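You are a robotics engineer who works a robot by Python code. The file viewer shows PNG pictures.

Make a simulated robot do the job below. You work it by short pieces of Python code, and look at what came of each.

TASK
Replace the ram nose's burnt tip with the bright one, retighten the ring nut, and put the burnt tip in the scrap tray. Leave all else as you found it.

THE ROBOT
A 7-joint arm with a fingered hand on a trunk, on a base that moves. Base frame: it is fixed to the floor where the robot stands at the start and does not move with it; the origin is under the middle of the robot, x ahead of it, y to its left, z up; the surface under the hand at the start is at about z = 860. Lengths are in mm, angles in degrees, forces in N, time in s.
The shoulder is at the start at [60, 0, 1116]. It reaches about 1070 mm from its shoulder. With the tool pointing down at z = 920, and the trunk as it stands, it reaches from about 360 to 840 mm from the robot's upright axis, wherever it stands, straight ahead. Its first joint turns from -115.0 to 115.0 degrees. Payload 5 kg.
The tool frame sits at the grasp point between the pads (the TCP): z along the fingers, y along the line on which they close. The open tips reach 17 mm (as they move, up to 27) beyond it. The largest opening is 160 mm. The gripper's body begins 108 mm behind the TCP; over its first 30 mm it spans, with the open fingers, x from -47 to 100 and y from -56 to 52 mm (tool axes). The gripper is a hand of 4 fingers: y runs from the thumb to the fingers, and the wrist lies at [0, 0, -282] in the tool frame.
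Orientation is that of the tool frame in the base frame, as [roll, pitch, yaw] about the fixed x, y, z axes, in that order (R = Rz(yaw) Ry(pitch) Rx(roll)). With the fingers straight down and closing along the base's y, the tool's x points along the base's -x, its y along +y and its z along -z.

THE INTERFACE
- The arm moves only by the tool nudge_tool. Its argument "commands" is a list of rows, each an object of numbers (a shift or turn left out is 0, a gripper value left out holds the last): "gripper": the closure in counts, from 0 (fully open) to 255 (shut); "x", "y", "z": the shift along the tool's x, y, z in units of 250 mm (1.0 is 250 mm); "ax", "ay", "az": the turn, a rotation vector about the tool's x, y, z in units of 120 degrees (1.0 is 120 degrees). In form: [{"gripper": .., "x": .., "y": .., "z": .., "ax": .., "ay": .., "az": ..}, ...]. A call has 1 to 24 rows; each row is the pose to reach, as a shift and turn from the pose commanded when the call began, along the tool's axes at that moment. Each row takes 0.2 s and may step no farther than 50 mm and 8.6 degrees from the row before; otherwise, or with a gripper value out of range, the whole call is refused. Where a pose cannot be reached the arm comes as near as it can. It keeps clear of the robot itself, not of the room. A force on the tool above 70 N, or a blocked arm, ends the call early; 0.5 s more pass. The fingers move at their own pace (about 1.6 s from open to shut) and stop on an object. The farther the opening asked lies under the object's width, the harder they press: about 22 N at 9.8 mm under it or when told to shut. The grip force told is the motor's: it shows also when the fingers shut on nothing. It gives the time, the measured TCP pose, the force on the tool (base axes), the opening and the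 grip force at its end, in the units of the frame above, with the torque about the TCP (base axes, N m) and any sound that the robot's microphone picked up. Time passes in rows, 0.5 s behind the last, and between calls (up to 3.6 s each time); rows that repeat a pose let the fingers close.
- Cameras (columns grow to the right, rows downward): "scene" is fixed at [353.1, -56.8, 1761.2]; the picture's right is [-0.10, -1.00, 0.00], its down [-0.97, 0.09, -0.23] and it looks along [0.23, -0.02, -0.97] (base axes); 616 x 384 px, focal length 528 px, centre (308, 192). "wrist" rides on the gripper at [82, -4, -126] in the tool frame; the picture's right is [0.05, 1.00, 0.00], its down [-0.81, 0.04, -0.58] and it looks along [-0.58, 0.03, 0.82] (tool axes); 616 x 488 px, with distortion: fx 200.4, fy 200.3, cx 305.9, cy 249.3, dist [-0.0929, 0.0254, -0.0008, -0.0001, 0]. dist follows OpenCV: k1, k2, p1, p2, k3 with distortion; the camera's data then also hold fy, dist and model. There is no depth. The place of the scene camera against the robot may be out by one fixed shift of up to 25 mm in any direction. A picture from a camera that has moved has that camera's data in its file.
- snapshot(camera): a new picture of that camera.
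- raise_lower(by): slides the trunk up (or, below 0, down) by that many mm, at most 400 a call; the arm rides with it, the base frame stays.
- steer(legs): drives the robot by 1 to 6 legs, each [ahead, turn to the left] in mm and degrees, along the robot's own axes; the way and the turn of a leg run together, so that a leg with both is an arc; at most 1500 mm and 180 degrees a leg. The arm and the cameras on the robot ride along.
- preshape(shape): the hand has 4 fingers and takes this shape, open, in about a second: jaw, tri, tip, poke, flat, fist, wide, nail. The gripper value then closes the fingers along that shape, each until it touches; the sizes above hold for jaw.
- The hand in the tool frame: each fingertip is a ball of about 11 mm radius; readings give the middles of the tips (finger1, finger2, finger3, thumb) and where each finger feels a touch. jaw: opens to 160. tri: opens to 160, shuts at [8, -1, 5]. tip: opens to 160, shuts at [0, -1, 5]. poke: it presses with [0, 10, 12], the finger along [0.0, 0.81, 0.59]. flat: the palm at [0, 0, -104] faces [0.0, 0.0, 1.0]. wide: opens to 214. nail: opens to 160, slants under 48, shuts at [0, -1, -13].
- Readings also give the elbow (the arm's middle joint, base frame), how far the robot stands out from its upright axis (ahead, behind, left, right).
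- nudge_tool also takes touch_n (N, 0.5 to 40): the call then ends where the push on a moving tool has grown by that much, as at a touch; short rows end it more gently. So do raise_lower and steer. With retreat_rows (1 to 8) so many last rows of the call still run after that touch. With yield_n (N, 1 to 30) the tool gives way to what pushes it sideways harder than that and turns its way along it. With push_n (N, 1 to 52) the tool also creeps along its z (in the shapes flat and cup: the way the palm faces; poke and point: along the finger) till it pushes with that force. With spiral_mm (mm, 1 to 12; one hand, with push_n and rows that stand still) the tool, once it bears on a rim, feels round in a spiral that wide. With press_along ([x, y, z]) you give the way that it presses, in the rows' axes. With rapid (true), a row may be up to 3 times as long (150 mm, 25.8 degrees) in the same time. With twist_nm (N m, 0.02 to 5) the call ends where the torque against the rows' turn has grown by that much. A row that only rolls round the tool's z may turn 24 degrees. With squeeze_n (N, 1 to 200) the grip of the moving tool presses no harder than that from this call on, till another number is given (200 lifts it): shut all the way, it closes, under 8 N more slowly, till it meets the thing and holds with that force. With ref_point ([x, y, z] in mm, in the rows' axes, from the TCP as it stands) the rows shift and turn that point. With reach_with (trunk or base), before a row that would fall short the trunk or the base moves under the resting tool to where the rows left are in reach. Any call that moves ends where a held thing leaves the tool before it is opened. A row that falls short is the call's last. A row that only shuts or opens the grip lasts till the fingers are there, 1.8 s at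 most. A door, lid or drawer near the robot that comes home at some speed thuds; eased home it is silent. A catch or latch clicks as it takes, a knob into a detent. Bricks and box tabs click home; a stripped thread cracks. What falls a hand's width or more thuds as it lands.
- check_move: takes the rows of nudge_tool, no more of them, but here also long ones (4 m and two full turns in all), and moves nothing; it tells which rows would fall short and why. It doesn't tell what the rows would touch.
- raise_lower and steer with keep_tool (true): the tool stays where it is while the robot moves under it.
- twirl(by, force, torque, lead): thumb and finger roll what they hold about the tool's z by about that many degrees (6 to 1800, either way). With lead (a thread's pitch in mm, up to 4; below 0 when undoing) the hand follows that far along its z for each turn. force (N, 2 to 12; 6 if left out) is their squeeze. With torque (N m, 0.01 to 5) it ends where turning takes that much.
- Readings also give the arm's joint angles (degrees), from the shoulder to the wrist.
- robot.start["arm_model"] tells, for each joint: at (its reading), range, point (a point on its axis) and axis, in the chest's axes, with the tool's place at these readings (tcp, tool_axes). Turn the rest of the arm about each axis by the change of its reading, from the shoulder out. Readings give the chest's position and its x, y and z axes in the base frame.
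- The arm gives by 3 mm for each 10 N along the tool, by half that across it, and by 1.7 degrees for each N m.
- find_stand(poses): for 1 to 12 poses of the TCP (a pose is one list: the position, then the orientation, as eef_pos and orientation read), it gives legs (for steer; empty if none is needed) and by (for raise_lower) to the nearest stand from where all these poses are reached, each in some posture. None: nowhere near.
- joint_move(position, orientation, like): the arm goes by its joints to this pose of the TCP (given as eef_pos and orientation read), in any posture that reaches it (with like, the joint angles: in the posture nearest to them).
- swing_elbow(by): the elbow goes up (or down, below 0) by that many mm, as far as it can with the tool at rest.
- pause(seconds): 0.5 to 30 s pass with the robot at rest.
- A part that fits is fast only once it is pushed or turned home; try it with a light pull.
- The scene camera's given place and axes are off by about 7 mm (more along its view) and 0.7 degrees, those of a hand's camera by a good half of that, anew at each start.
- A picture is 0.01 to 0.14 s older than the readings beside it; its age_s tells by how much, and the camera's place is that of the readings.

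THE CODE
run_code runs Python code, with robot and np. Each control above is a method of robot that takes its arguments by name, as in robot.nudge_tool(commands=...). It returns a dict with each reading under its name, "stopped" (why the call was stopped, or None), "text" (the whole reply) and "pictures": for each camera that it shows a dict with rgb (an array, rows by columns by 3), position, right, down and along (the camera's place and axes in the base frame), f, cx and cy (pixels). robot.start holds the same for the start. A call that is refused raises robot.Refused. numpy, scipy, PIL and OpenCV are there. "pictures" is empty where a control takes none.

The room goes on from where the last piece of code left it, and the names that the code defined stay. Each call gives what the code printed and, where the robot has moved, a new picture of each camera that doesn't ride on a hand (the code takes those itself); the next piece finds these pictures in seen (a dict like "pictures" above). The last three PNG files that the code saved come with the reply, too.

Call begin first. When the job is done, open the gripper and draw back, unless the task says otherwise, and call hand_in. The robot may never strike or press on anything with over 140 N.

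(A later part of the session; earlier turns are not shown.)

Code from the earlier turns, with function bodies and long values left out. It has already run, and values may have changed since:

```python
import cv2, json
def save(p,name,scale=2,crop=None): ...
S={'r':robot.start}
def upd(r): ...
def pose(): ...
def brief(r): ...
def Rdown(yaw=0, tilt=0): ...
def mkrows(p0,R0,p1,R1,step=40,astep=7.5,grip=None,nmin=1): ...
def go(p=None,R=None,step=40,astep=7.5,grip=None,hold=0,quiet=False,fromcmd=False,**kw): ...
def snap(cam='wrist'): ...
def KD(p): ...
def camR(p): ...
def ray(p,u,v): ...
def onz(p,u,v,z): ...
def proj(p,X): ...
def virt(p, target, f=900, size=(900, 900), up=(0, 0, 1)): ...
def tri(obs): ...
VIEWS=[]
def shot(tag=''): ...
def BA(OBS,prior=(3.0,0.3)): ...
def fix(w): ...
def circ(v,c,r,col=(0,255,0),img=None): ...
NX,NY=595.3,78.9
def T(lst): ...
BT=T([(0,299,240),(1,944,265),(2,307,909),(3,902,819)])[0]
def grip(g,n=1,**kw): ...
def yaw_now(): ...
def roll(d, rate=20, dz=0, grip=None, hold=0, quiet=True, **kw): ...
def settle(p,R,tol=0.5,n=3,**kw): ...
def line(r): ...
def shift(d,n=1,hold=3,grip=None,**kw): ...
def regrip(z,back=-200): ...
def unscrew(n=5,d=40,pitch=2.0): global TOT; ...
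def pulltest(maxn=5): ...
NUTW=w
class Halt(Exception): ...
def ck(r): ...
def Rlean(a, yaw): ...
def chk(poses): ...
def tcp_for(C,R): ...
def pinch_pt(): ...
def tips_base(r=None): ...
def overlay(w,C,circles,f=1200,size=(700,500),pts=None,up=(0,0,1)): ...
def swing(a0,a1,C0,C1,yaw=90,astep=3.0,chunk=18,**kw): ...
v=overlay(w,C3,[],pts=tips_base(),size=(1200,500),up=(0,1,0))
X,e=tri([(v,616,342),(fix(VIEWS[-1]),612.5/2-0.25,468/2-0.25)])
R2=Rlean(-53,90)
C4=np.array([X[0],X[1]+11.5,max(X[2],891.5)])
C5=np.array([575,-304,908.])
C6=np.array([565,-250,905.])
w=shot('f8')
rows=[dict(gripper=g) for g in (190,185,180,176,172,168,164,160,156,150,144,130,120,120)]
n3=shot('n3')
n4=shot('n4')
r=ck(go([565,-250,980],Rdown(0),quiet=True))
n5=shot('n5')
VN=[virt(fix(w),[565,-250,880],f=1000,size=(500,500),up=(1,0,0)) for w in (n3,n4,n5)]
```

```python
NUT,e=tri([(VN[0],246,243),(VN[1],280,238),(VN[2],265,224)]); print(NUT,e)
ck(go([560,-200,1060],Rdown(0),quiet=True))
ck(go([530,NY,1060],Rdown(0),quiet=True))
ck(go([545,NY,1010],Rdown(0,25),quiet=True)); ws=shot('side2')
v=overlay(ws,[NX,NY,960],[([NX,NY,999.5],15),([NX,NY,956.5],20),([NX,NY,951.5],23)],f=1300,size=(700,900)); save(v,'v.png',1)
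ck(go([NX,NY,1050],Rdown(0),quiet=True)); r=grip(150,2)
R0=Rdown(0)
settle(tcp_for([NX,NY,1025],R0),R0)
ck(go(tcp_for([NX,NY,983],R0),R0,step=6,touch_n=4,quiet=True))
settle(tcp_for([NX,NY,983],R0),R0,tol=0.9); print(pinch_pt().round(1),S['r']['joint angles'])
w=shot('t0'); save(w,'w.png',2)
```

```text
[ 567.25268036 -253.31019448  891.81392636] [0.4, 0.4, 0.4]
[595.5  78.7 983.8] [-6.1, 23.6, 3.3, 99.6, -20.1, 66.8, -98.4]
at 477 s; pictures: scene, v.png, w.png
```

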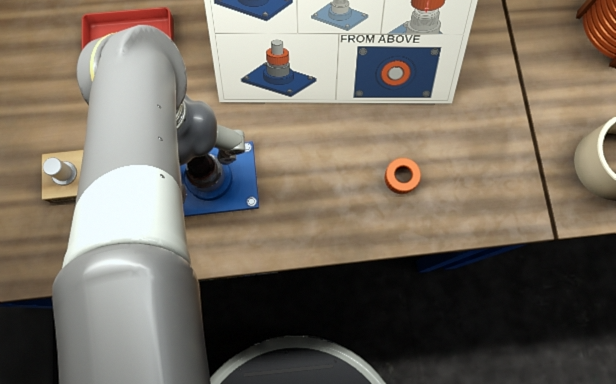

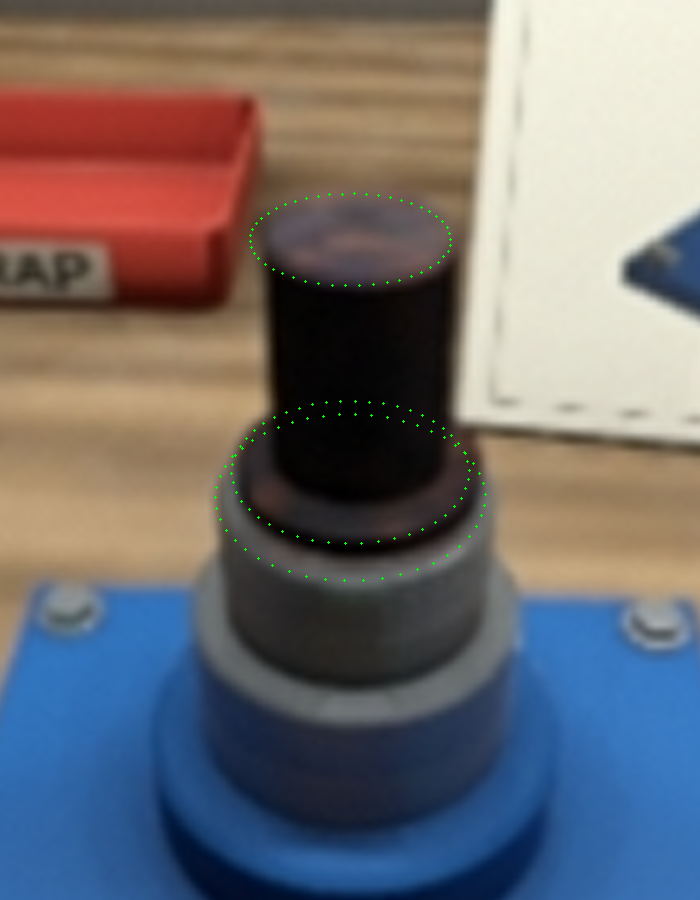

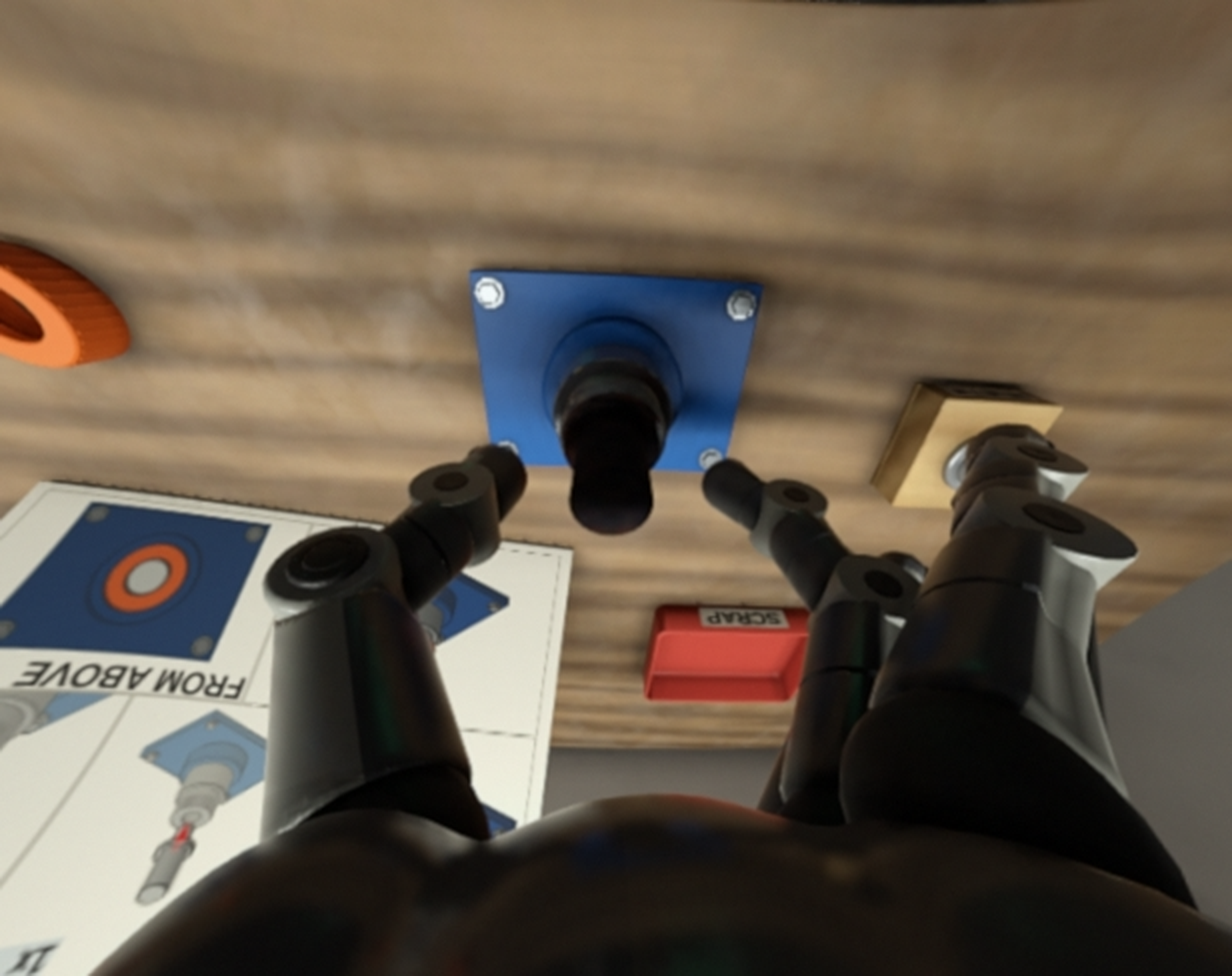

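```python
rows=[dict(gripper=g) for g in (170,185,195,205,215,230,255,255,255)]
r=upd(robot.nudge_tool(commands=rows,squeeze_n=16)); r=upd(robot.pause(seconds=1.5)); line(r); print(r['fingertips'],r.get('touch'))
SEAT=pose(); wseat=shot('seat')
for i in range(5):
    r=ck(shift([0,0,4 if i<2 else 10],n=4,hold=3,touch_n=10)); line(r)
w=shot('t1'); save(w,'w.png',2); print(S['r']['fingertips'],S['r'].get('touch'))
```

```text
482.6 [595.5, 79.9, 988.8] yaw 0.2 F [-0.03, -0.26, -0.18] T [0.04, 0.01, -0.06] w 27.6 16.3 None []
[[29.8, 95.8, 3.6], [-0.6, 21.0, 5.3], [-30.2, 94.1, 4.6], [-0.2, -26.8, 4.0]] [None, [0.6, 13.3, 4.6], None, [0.0, -17.2, 2.6]]
485.2 [596.7, 83.1, 991.3] yaw 0.2 F [-0.32, -0.43, -3.46] T [0.03, 0.01, -0.04] w 27.3 16.2 None []
486.9 [596.7, 81.6, 996.7] yaw 0.2 F [0.04, 0.26, -3.41] T [0.03, -0.02, -0.02] w 27.1 15.2 None []
488.4 [596.3, 80.5, 1005.9] yaw 0.2 F [-0.06, 0.11, -3.52] T [-0.01, 0.0, -0.01] w 27.1 15.7 None []
490.1 [596.0, 81.4, 1016.7] yaw 0.2 F [0.09, 0.0, -3.3] T [0.03, 0.01, -0.01] w 27.1 16.2 None []
491.6 [595.6, 80.3, 1026.0] yaw 0.2 F [0.2, 0.37, -3.58] T [-0.01, -0.01, -0.01] w 27.1 16.1 None []
[[29.8, 95.8, 3.6], [1.0, 20.8, 6.1], [-30.2, 94.1, 4.6], [-0.2, -26.8, 4.0]] [None, [0.2, 13.2, 5.8], None, [-0.2, -16.9, 3.7]]
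at 493 s; pictures: scene, w.png
```

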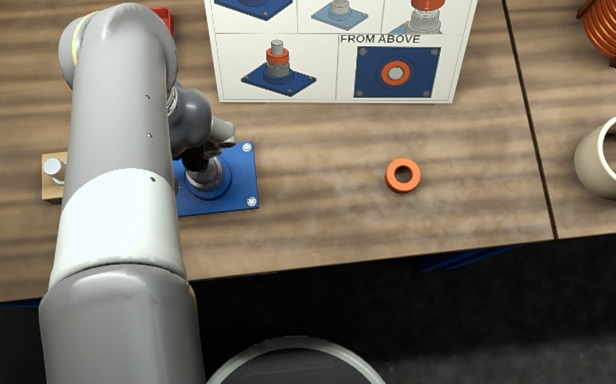

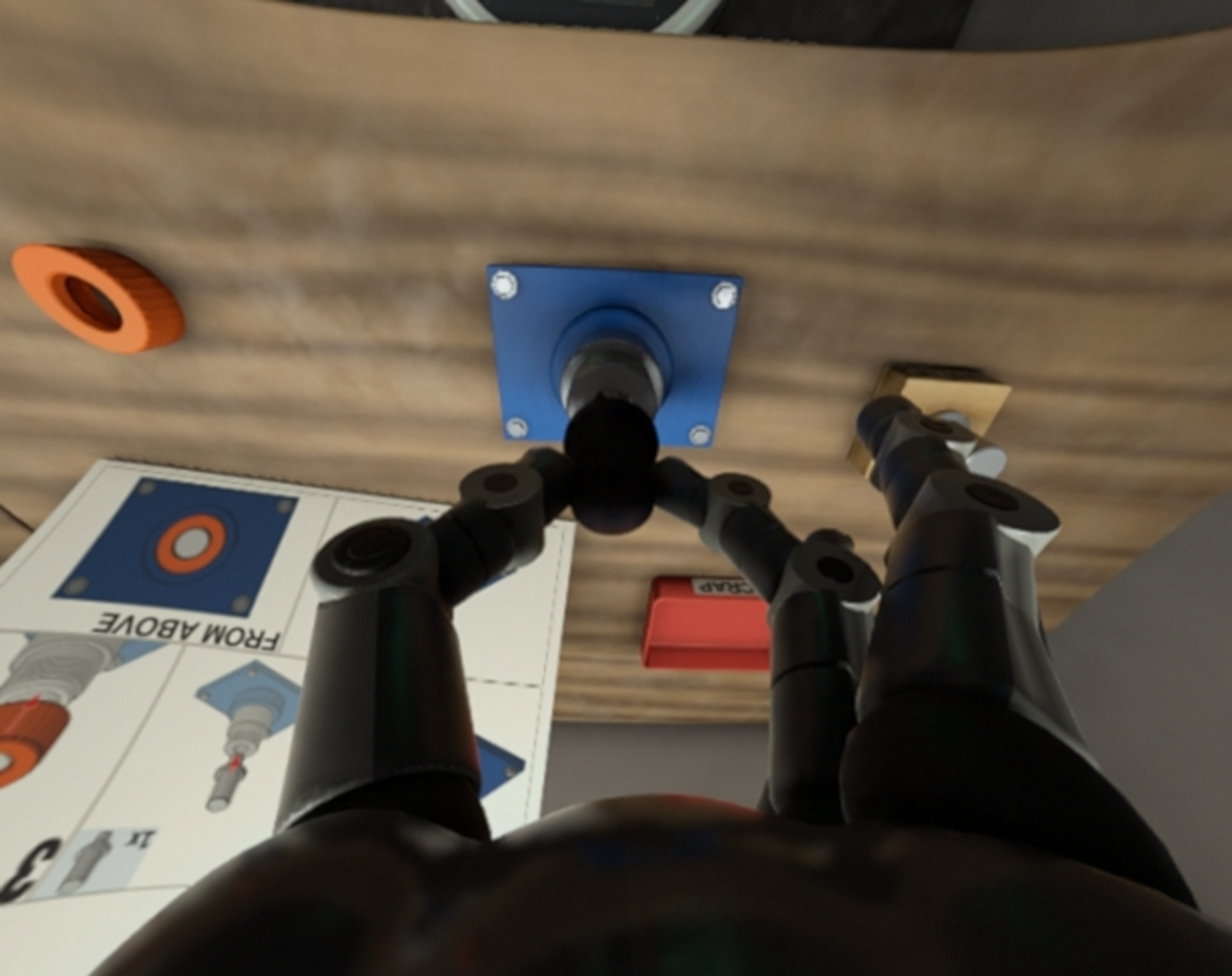

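```python
R0=Rdown(0)
r=ck(shift([0,0,8],n=2,hold=0))
r=ck(go([660,150,1034],R0,step=9,quiet=True)); line(r)
r=ck(go([722,225,960],R0,step=9,quiet=True,hold=2)); line(r); print(r['fingertips'],r.get('touch'))
r=settle([722,225,940],R0,step=6,n=2,tol=1.5); line(r)
r=shift([0,0,-30],n=22,hold=1,touch_n=3); line(r)
r=upd(robot.pause(seconds=1)); line(r); print(r['orientation'])
w=shot('t2'); save(w,'w.png',2)
```

```text
496.2 [660.8, 148.7, 1033.7] yaw 0.2 F [0.8, 0.4, -3.7] T [0.01, -0.01, 0.01] w 27.1 16.0 None []
499.5 [720.1, 223.8, 960.6] yaw -0.3 F [-0.19, -0.07, -3.53] T [0.03, -0.02, 0.03] w 27.1 16.4 None []
[[29.8, 95.8, 3.6], [1.0, 20.8, 6.1], [-30.2, 94.1, 4.6], [-0.2, -26.8, 4.0]] [None, [-0.5, 13.7, 5.7], None, [0.2, -17.2, 3.7]]
501.3 [722.3, 225.0, 940.7] yaw 0.3 F [-0.7, -0.6, -2.8] T [0.01, 0.0, 0.0] w 27.1 16.0 None []
505.4 [720.0, 225.3, 919.8] yaw 0.2 F [0.6, 0.2, -0.9] T [0.0, 0.02, -0.01] w 27.6 16.1 stopped in row 18: the force on the tool changed by as much as was asked; the commanded pose now lies on the row's line, as far along as the tool got []
506.4 [720.2, 224.9, 919.8] yaw 0.2 F [-0.46, 0.05, -2.19] T [-0.03, -0.03, -0.01] w 27.6 16.1 None []
[179.8, -0.3, -179.8]
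at 507 s; pictures: scene, w.png
```

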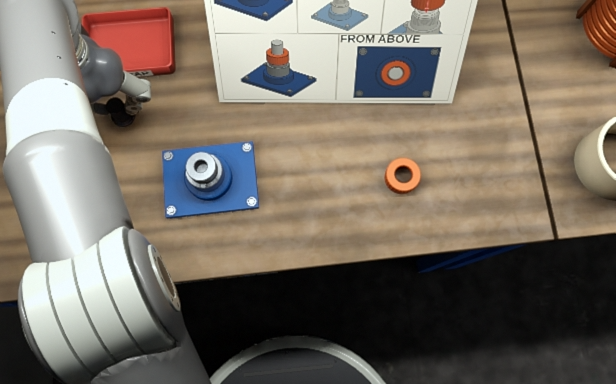

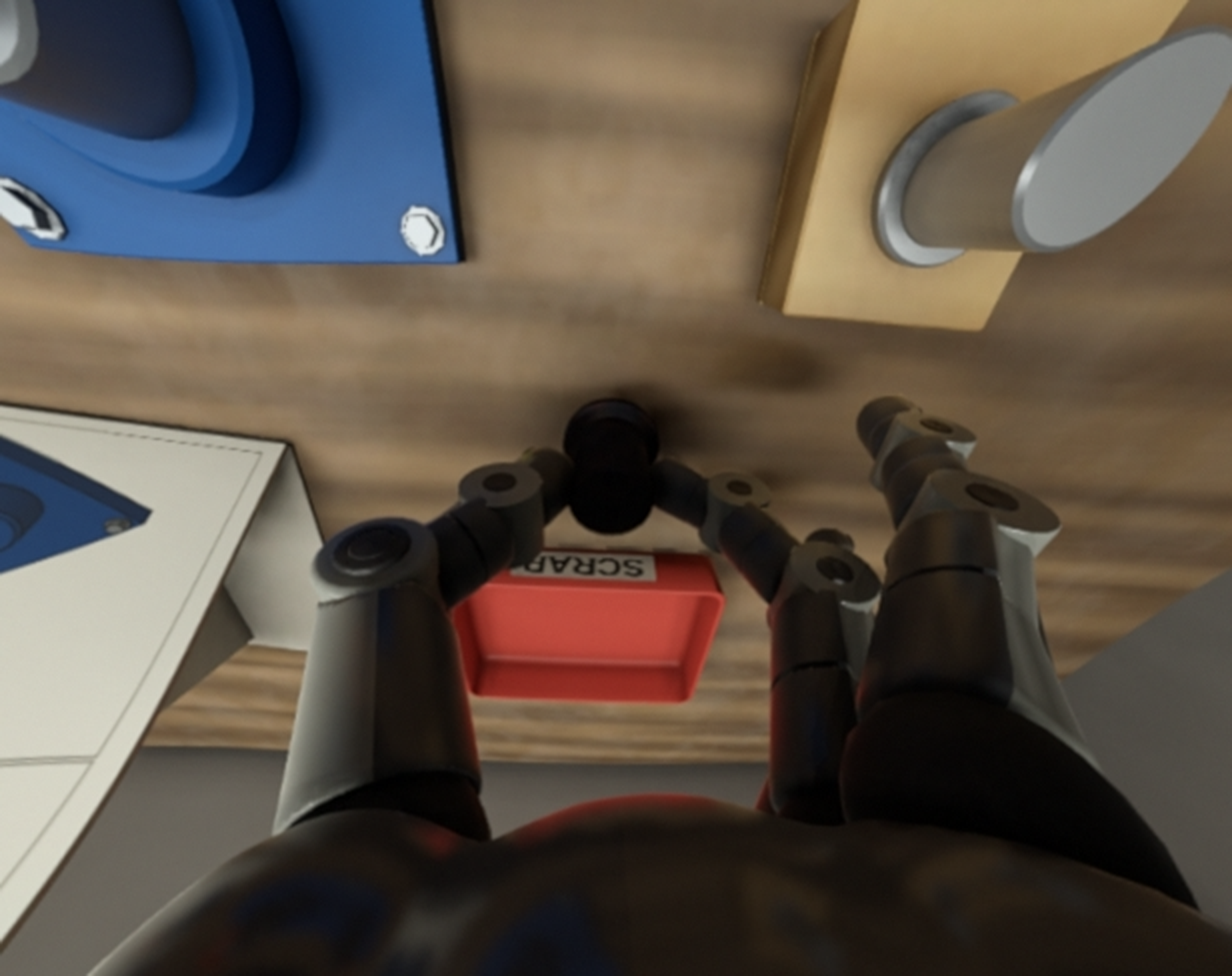

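```python
for i in range(4):
    r=ck(shift([0,0,-0.8],hold=3)); line(r)
    if r['mean force'][2]>-0.3: break
rows=[dict(gripper=g) for g in (230,225,220,216,212,208,204,200,195,185,170,150,150)]
r=upd(robot.nudge_tool(commands=rows)); line(r)
w=shot('t3'); save(w,'w.png',1.5)
r=ck(shift([0,0,90],n=9,hold=0))
ck(go([NX,NY,1030],R0,quiet=True)); wh=shot('hole')
v=overlay(wh,[NX,NY,951.5],[([NX,NY,951.5],11),([NX,NY,951.5],23)],f=2000,size=(700,700),up=(1,0,0)); save(v,'v.png',1)
```

```text
508.2 [720.2, 224.9, 919.8] yaw 0.2 F [-0.24, 0.21, -2.26] T [0.01, 0.0, 0.0] w 27.6 16.5 None []
509.1 [720.2, 225.0, 919.7] yaw 0.2 F [-0.25, 0.14, -0.33] T [-0.02, 0.03, 0.02] w 27.6 15.5 None []
510.0 [720.0, 225.1, 919.5] yaw 0.2 F [-0.8, -0.14, 1.84] T [-0.03, 0.0, 0.0] w 27.6 16.3 None []
514.8 [720.1, 225.4, 919.7] yaw 0.2 F [-0.2, -0.12, -0.48] T [-0.02, 0.01, 0.03] w 65.1 0.0 None []
at 521 s; pictures: scene, w.png, v.png
```

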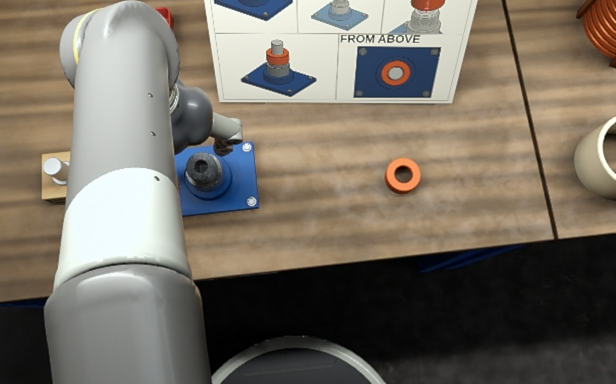

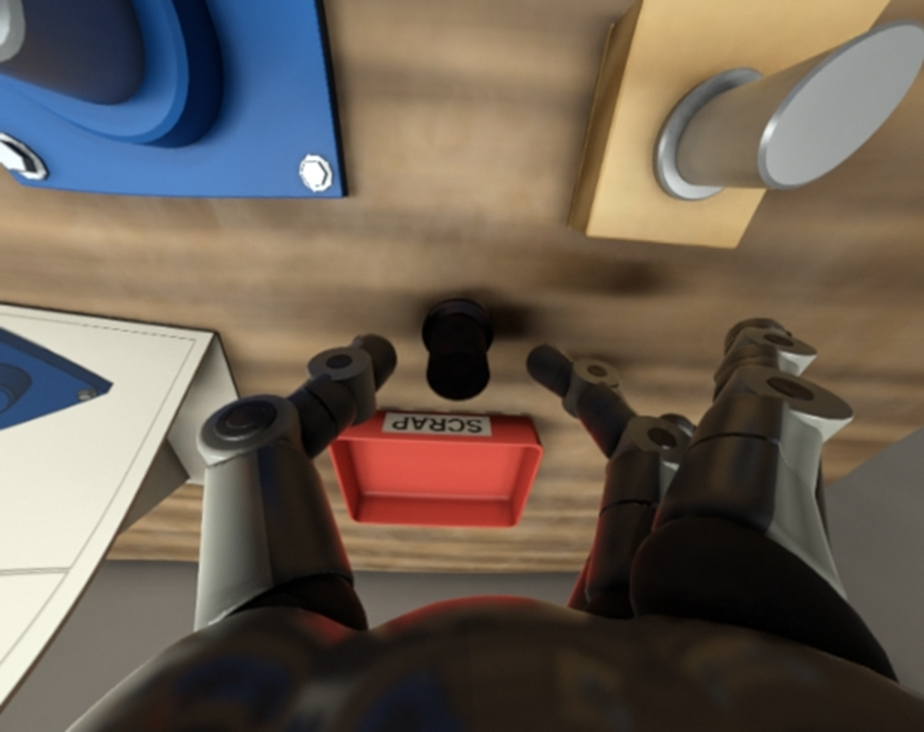

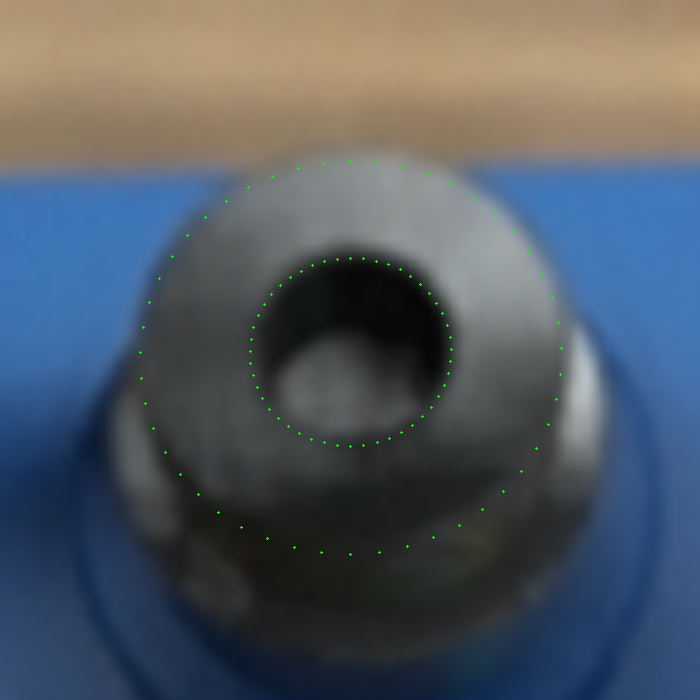

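```python
ck(go([BT[0],BT[1],1030],R0,quiet=True))
settle(tcp_for([BT[0],BT[1],968],R0),R0)
ck(go(tcp_for([BT[0],BT[1],926],R0),R0,step=6,touch_n=4,quiet=True))
settle(tcp_for([BT[0],BT[1],926],R0),R0,tol=0.9); print(pinch_pt().round(1),S['r']['joint angles'])
w=shot('b4')
def toolview(w,f=1200,size=(700,600),target=(0,-1.3,10)):
    return virt(fix(w),w['tp']+w['tR'].apply(target),f=f,size=size,up=w['tR'].apply([0,0,-1]))
def tcirc(v,w,c,r_,col=(0,255,0)):
    t=np.linspace(0,2*np.pi,48,endpoint=False); P=w['tp']+w['tR'].apply(np.array(c)+np.c_[r_*np.cos(t),r_*np.sin(t),0*t])
    for u in proj(v,P): cv2.circle(v['rgb'],(int(round(u[0])),int(round(u[1]))),1,col,-1)
def tipview(w,gain=1):
    v=toolview(w); v['rgb']=np.clip(255*(v['rgb']/255.)**(1/gain),0,255).astype(np.uint8)
    tcirc(v,w,[0,-1.8,-11],15); tcirc(v,w,[0,-1.8,32],20); return v['rgb']
save(np.hstack([tipview(wseat,2),tipview(w)]),'m.png',1)
```

```text
[621.3 318.8 925.5] [-24.4, 41.7, 8.1, 78.8, -25.4, 70.3, -76.1]
at 528 s; pictures: scene, m.png
```

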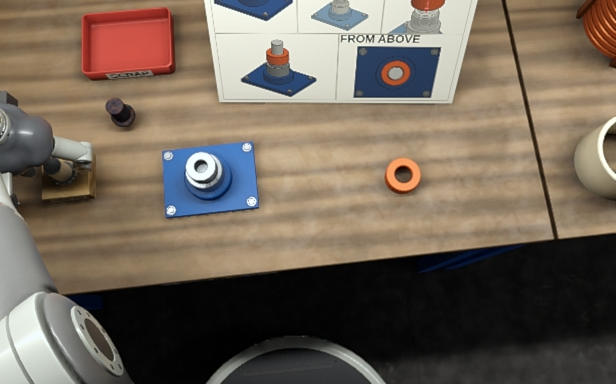

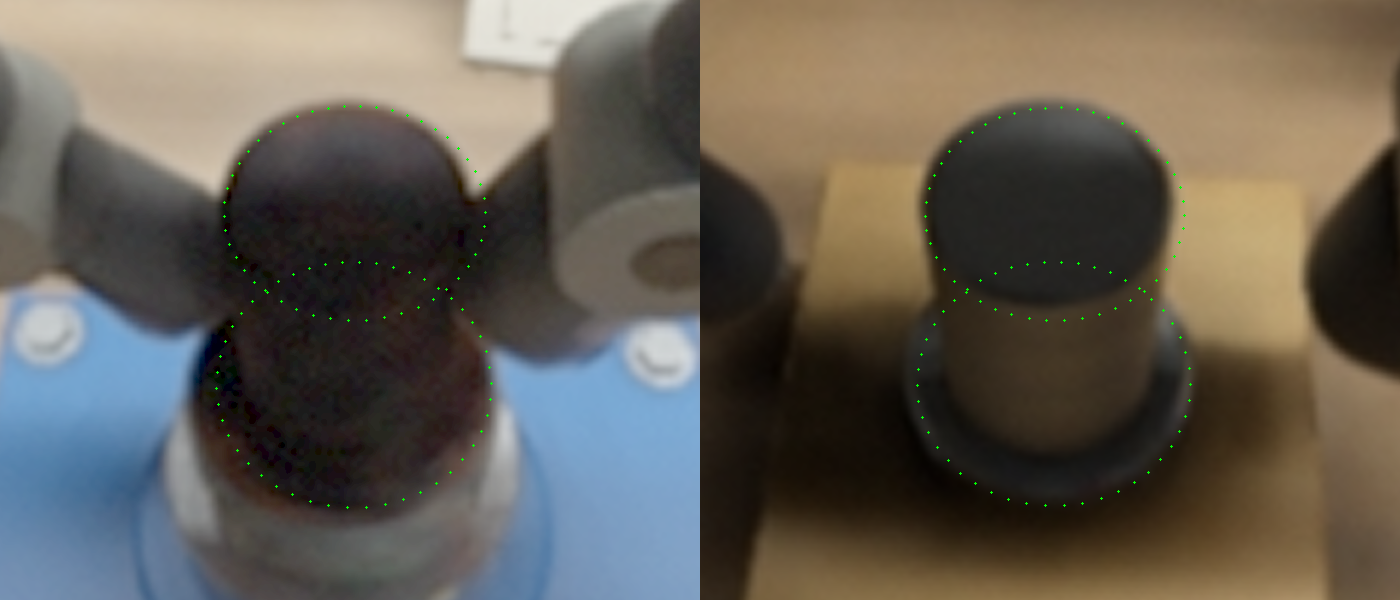

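```python
rows=[dict(gripper=g) for g in (170,185,195,205,215,230,255,255,255)]
r=upd(robot.nudge_tool(commands=rows,squeeze_n=16)); r=upd(robot.pause(seconds=1.5)); line(r); print(r['fingertips'],r.get('touch'))
for i in range(4):
    r=ck(shift([0,0,4 if i<2 else 12],n=4,hold=3,touch_n=8)); line(r)
w=shot('b5'); print(S['r']['fingertips'],S['r'].get('touch'))
save(np.hstack([tipview(wseat,2),tipview(w)]),'m.png',1)
```

```text
533.1 [621.1, 320.2, 930.8] yaw 0.2 F [-0.58, -0.06, 0.08] T [0.02, 0.02, 0.05] w 29.1 15.8 None []
[[29.7, 94.8, 3.9], [0.2, 20.7, 5.5], [-29.9, 94.6, 4.5], [-0.1, -26.0, 2.7]] [None, [-0.3, 13.8, 5.3], None, [-0.9, -14.9, 3.2]]
534.7 [621.3, 319.6, 933.0] yaw 0.2 F [-0.02, -0.27, -2.73] T [-0.03, 0.01, 0.02] w 28.8 15.7 None []
536.3 [622.2, 321.8, 937.1] yaw 0.2 F [0.26, 0.07, -3.38] T [-0.02, -0.02, -0.02] w 28.7 16.3 None []
537.9 [621.8, 321.2, 951.5] yaw 0.2 F [-0.12, 0.19, -3.24] T [0.03, 0.01, 0.02] w 28.7 15.8 None []
539.6 [620.7, 320.1, 963.8] yaw 0.2 F [0.1, 0.09, -3.65] T [0.01, 0.01, 0.0] w 28.7 15.9 None []
[[29.7, 94.8, 3.9], [0.2, 20.7, 5.5], [-29.9, 94.6, 4.5], [-0.1, -26.0, 2.7]] [None, [-1.3, 13.7, 5.4], None, [-0.7, -16.1, 2.5]]
at 541 s; pictures: scene, m.png
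```

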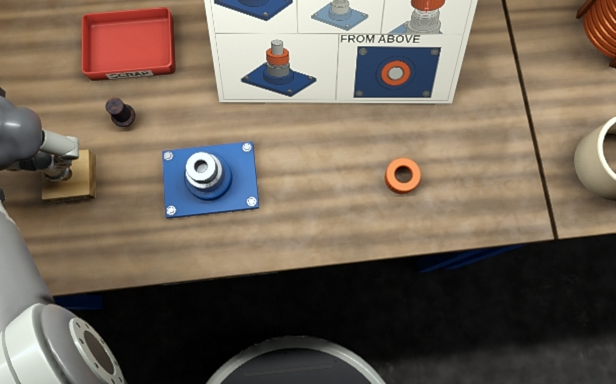

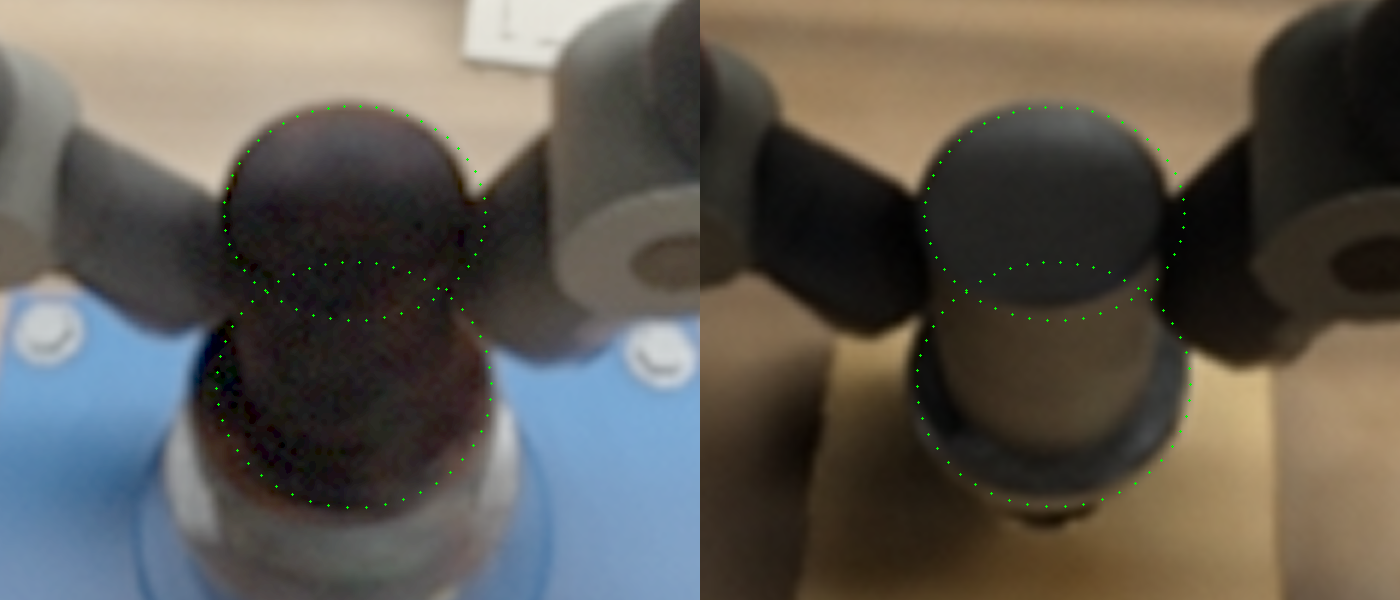

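```python
r=ck(go([615,280,1030],R0,step=9,quiet=True)); line(r)
r=ck(go([595.2,79.6,1030],R0,step=9,quiet=True,hold=2)); line(r)
r=settle([595.2,79.6,1015],R0,step=6,n=4,tol=0.8); line(r); print(r['orientation'])
w=shot('b6'); a=tipview(w,1.5)
r=shift([0,0,-14],n=14,hold=2,touch_n=3); line(r)
w=shot('b7'); save(np.hstack([a,tipview(w,1.5)]),'m.png',1); line(S['r'])
```

```text
542.8 [616.6, 279.0, 1030.8] yaw -0.3 F [0.3, -0.7, -3.5] T [0.01, -0.03, -0.01] w 28.7 15.6 None []
548.3 [596.7, 80.5, 1031.7] yaw 0.2 F [0.24, -0.47, -3.6] T [-0.03, 0.0, -0.01] w 28.3 15.6 None []
551.4 [594.2, 80.0, 1015.2] yaw 0.1 F [-0.1, -0.2, -2.9] T [-0.01, -0.03, 0.0] w 28.3 16.0 None []
[179.9, 0.1, -179.9]
555.9 [593.3, 79.1, 1002.5] yaw 0.1 F [-0.41, 1.61, -2.84] T [0.08, 0.0, -0.01] w 28.0 15.7 None []
556.9 [593.3, 79.1, 1002.5] yaw 0.1 F [-0.57, 2.05, -2.62] T [0.09, -0.01, 0.02] w 28.0 16.4 None []
at 557 s; pictures: scene, m.png
```

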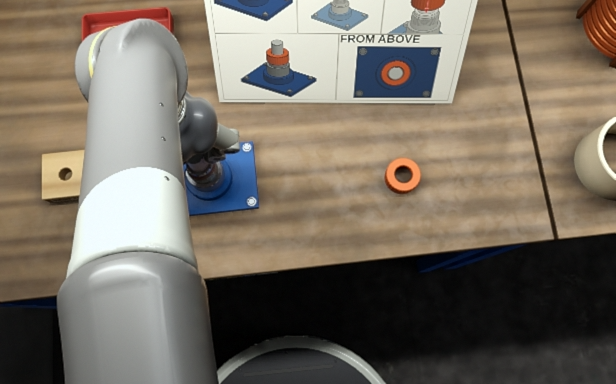

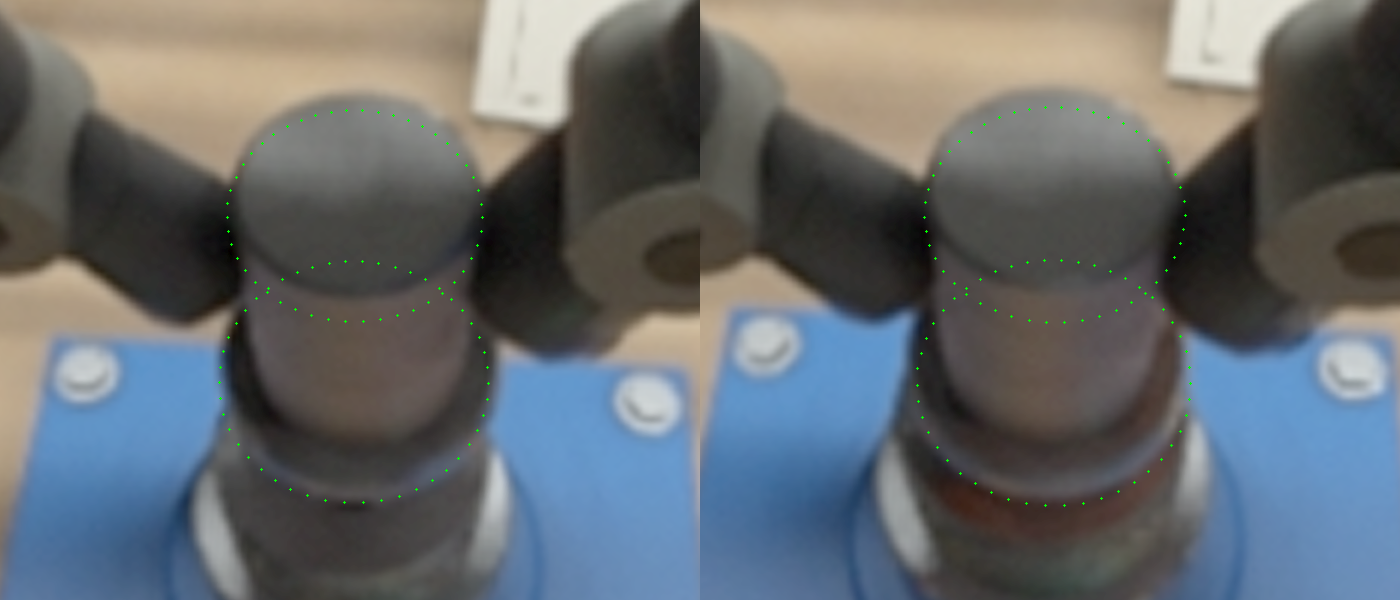

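```python
r=ck(shift([0.3,0.8,0],hold=3)); line(r)
r=shift([0,0,-18],n=18,hold=2,touch_n=5); line(r)
r=upd(robot.pause(seconds=1)); line(r)
```

```text
557.8 [593.5, 79.4, 1002.3] yaw 0.1 F [-0.52, 1.47, -3.34] T [0.07, 0.03, 0.02] w 28.0 15.6 None []
561.6 [594.6, 80.3, 989.2] yaw 0.0 F [-0.1, -0.1, -0.8] T [0.02, 0.01, 0.01] w 28.0 16.2 stopped in row 16: the force on the tool changed by as much as was asked; the commanded pose now lies on the row's line, as far along as the tool got []
562.6 [594.6, 80.3, 989.3] yaw 0.0 F [-0.67, -0.15, -1.51] T [0.03, -0.01, -0.04] w 28.0 16.6 None []
at 563 s; pictures: scene
```

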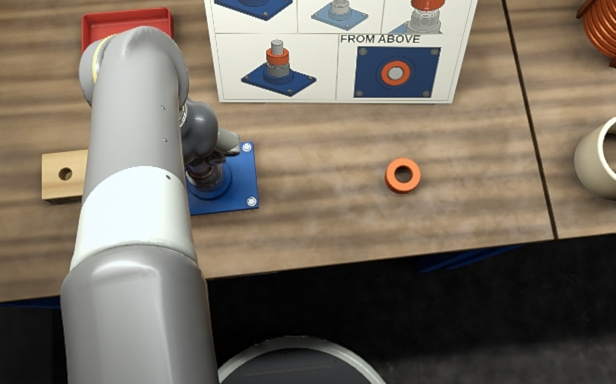

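```python
for i in range(4):
    r=ck(shift([0,0,-0.9],hold=3)); line(r)
    if r['mean force'][2]>3: break
r=ck(shift([0,0,1.0],hold=1))
rows=[dict(gripper=g) for g in (230,225,220,216,212,208,204,200,195,185,170,150,150)]
r=upd(robot.nudge_tool(commands=rows)); line(r)
r=ck(shift([0,0,60],n=6,hold=0))
ck(go([550,NY,1050],Rdown(0,10),quiet=True))
ck(go([545,NY,1010],Rdown(0,25),quiet=True)); ws2=shot('side3')
cs=[([NX,NY,999.5],15),([NX,NY,956.5],20),([NX,NY,951.5],23)]
save(np.hstack([overlay(x,[NX,NY,960],cs,f=1300,size=(600,800))['rgb'] for x in (ws,ws2)]),'m.png',1)
```

```text
563.4 [594.6, 80.3, 989.3] yaw 0.0 F [-0.02, 0.42, -1.38] T [0.02, 0.03, 0.01] w 28.0 15.8 None []
564.3 [594.6, 80.3, 989.0] yaw 0.0 F [-0.7, -0.2, 2.23] T [0.01, -0.01, 0.01] w 28.0 16.2 None []
565.2 [594.6, 80.3, 988.8] yaw 0.0 F [-0.46, -0.5, 4.86] T [0.02, 0.02, 0.01] w 28.1 16.3 None []
570.5 [594.7, 80.6, 989.5] yaw 0.0 F [-0.09, 0.0, -0.54] T [-0.04, 0.01, 0.01] w 65.1 0.0 None []
at 575 s; pictures: scene, m.png
```

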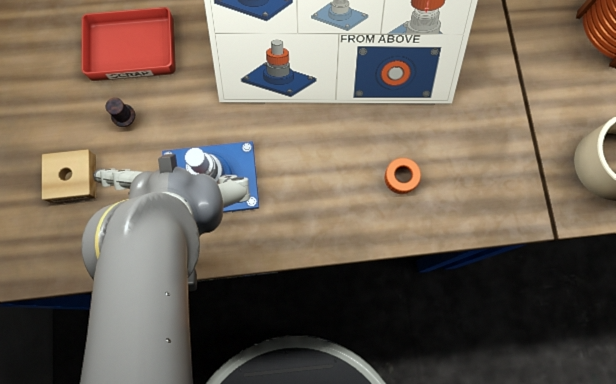

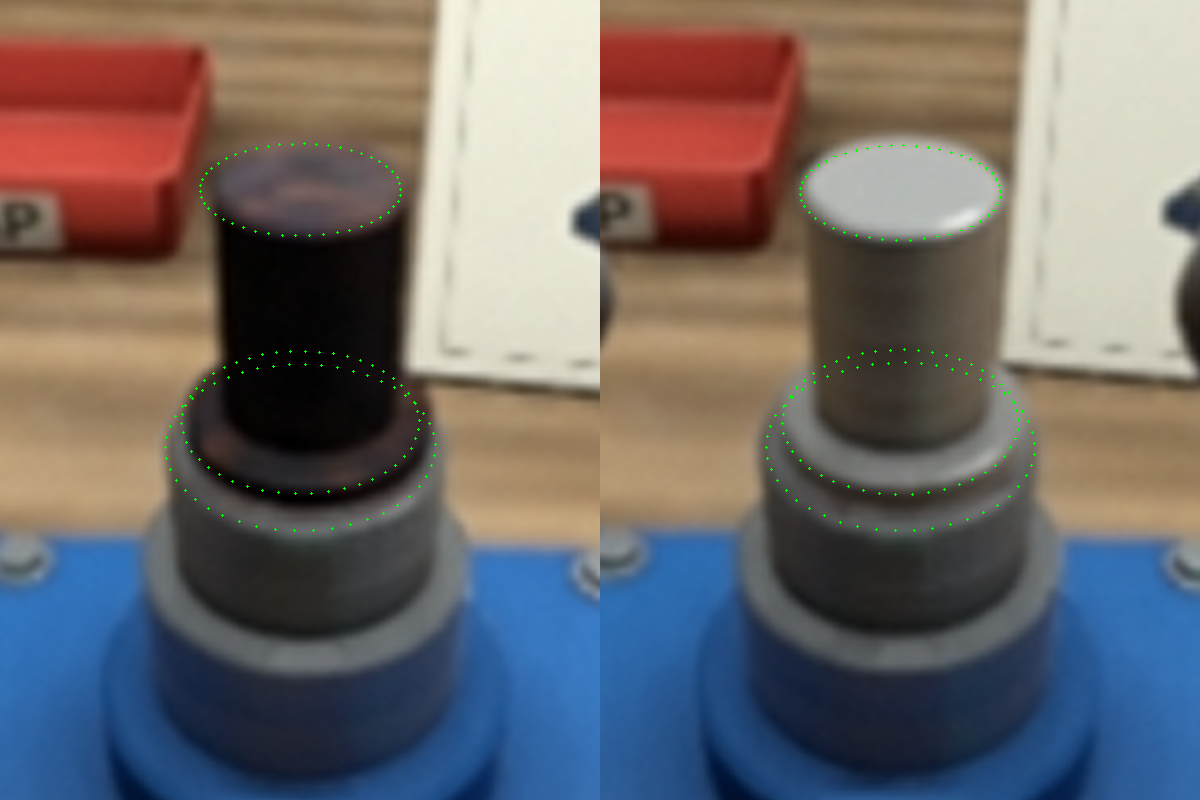

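```python
ck(go([545,20,1060],Rdown(0,10),quiet=True)); r=grip(115,2)
ck(go([NUT[0],NUT[1],1020],R0,quiet=True))
settle(tcp_for([NUT[0],NUT[1],910],R0),R0,tol=1.0)
ck(go(tcp_for([NUT[0],NUT[1],879.5],R0),R0,step=5,touch_n=4,quiet=True))
settle(tcp_for([NUT[0],NUT[1],879.5],R0),R0,tol=1.0); print(pinch_pt().round(1),S['r']['joint angles'])
w=shot('n6')
def nutview(w,gain=1.3,ztop=-5.5):
    v=toolview(w,f=1100,size=(750,650)); v['rgb']=np.clip(255*(v['rgb']/255.)**(1/gain),0,255).astype(np.uint8)
    tcirc(v,w,[0,-1.8,ztop],29.3); tcirc(v,w,[0,-1.8,ztop],16); tcirc(v,w,[0,-1.8,ztop+27],29.3); 
    p=w['tp']+w['tR'].apply([[0,40,6],[0,-42,4]])
    for u in proj(v,p): cv2.circle(v['rgb'],(int(u[0]),int(u[1])),4,(0,255,255),-1)
    return v['rgb']
save(np.hstack([nutview(NUTW,ztop=-10),nutview(w)]),'m.png',1)
```

```text
[ 566.4 -253.4  879.8] [22.1, 34.9, -5.7, 98.4, -9.9, 54.9, -134.8]
at 586 s; pictures: scene, m.png
```

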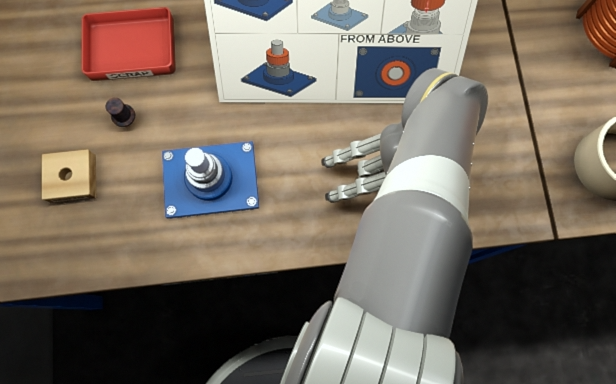

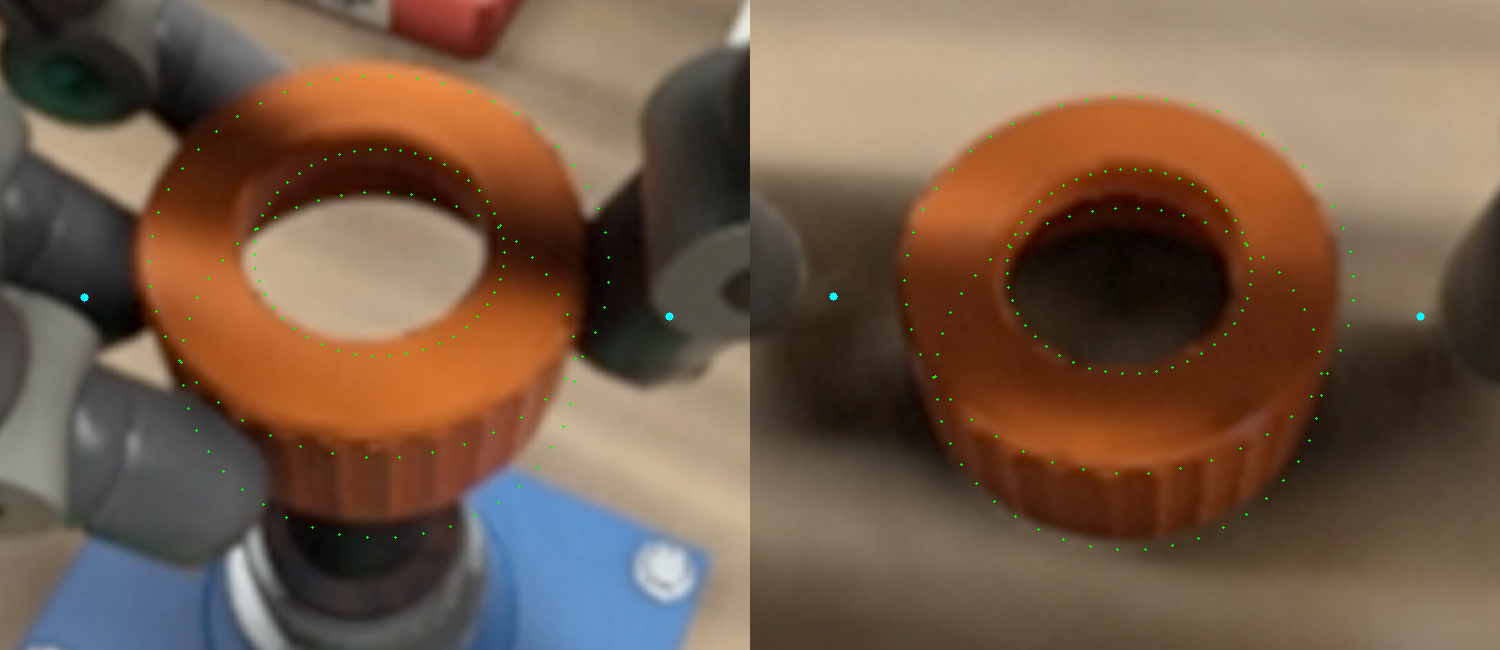

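```python
rows=[dict(gripper=g) for g in (130,145,152,158,164,170,176,182,190,200,255,255,255)]
r=upd(robot.nudge_tool(commands=rows,squeeze_n=16)); r=upd(robot.pause(seconds=1.5)); line(r); print(r['fingertips'],r.get('touch'))
r=ck(shift([0,0,15],n=4,hold=3)); line(r); print(r['touch'])
w=shot('n7'); a=nutview(w)
r=ck(go([590,-140,905],R0,step=8,quiet=True)); line(r)
r=ck(go([595,-130,1040],R0,step=8,quiet=True)); line(r)
r=ck(go([595,80,1040],R0,step=8,quiet=True,hold=2)); line(r)
r=settle([595,80,1030],R0,step=5,n=3,tol=0.9); line(r); print(r['orientation'],r['touch'],r['joint angles'])
w=shot('n8'); save(np.hstack([a,nutview(w)]),'m.png',1)
```

```text
591.4 [565.6, -252.3, 885.0] yaw 0.3 F [-0.09, -0.24, 0.1] T [-0.05, 0.01, 0.04] w 52.5 16.4 None []
[[29.7, 93.5, 3.9], [-0.2, 35.5, 5.6], [-30.1, 94.7, 5.1], [0.7, -40.5, 3.9]] [None, [0.7, 27.5, 5.1], None, [1.0, -30.3, 4.9]]
592.9 [566.9, -253.4, 900.1] yaw 0.3 F [-0.09, -0.07, -2.34] T [0.0, -0.01, 0.0] w 52.5 15.5 None []
[None, [0.1, 27.5, 6.0], None, [0.5, -29.4, 5.0]]
597.3 [591.6, -139.4, 904.7] yaw 0.2 F [-0.9, 0.3, -1.7] T [-0.04, 0.03, 0.03] w 52.5 16.3 None []
601.0 [593.2, -128.7, 1040.5] yaw -0.2 F [-0.1, -0.1, -2.1] T [-0.01, -0.01, 0.02] w 52.5 15.8 None []
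607.1 [592.8, 78.7, 1040.9] yaw 0.2 F [0.06, -0.29, -2.07] T [-0.01, 0.01, -0.01] w 52.5 15.5 None []
609.5 [596.3, 81.0, 1030.9] yaw 0.2 F [0.2, 0.2, -1.9] T [-0.01, 0.02, 0.01] w 52.1 15.7 None []
[179.7, 0.0, -179.8] [None, [0.4, 27.6, 5.6], None, [1.0, -30.2, 4.8]] [-7.7, 21.0, 1.0, 96.8, -20.6, 73.3, -101.9]
at 611 s; pictures: scene, m.png
```

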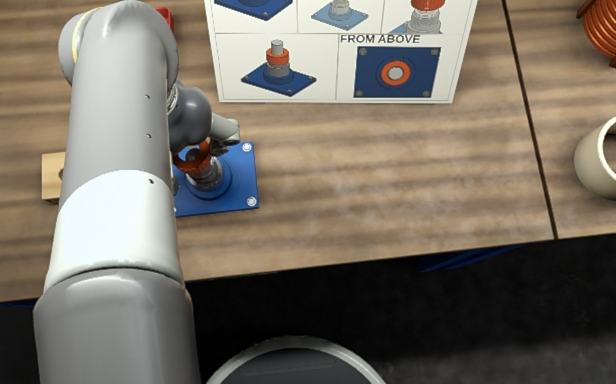

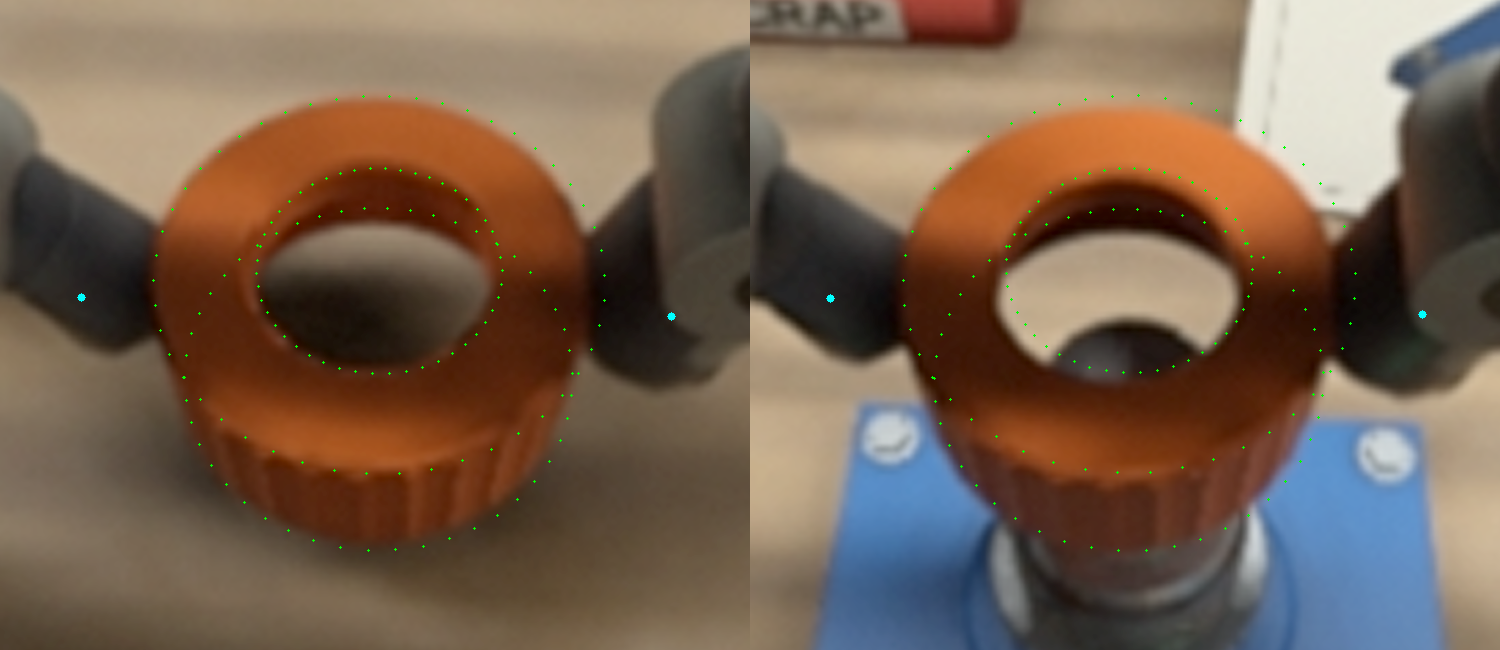

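```python
r=ck(shift([-1.2,-1.3,-24],n=12,hold=3,touch_n=3)); line(r)
w=shot('n9'); save(nutview(w,1.6),'m.png',1.5); line(S['r'])
```

```text
613.7 [593.6, 80.7, 1007.3] yaw 0.2 F [0.18, 0.33, -2.14] T [0.0, -0.01, 0.0] w 52.1 16.0 None []
614.8 [593.7, 80.7, 1007.3] yaw 0.2 F [0.41, -0.04, -2.35] T [0.0, -0.01, 0.04] w 52.1 16.4 None []
at 615 s; pictures: scene, m.png
```

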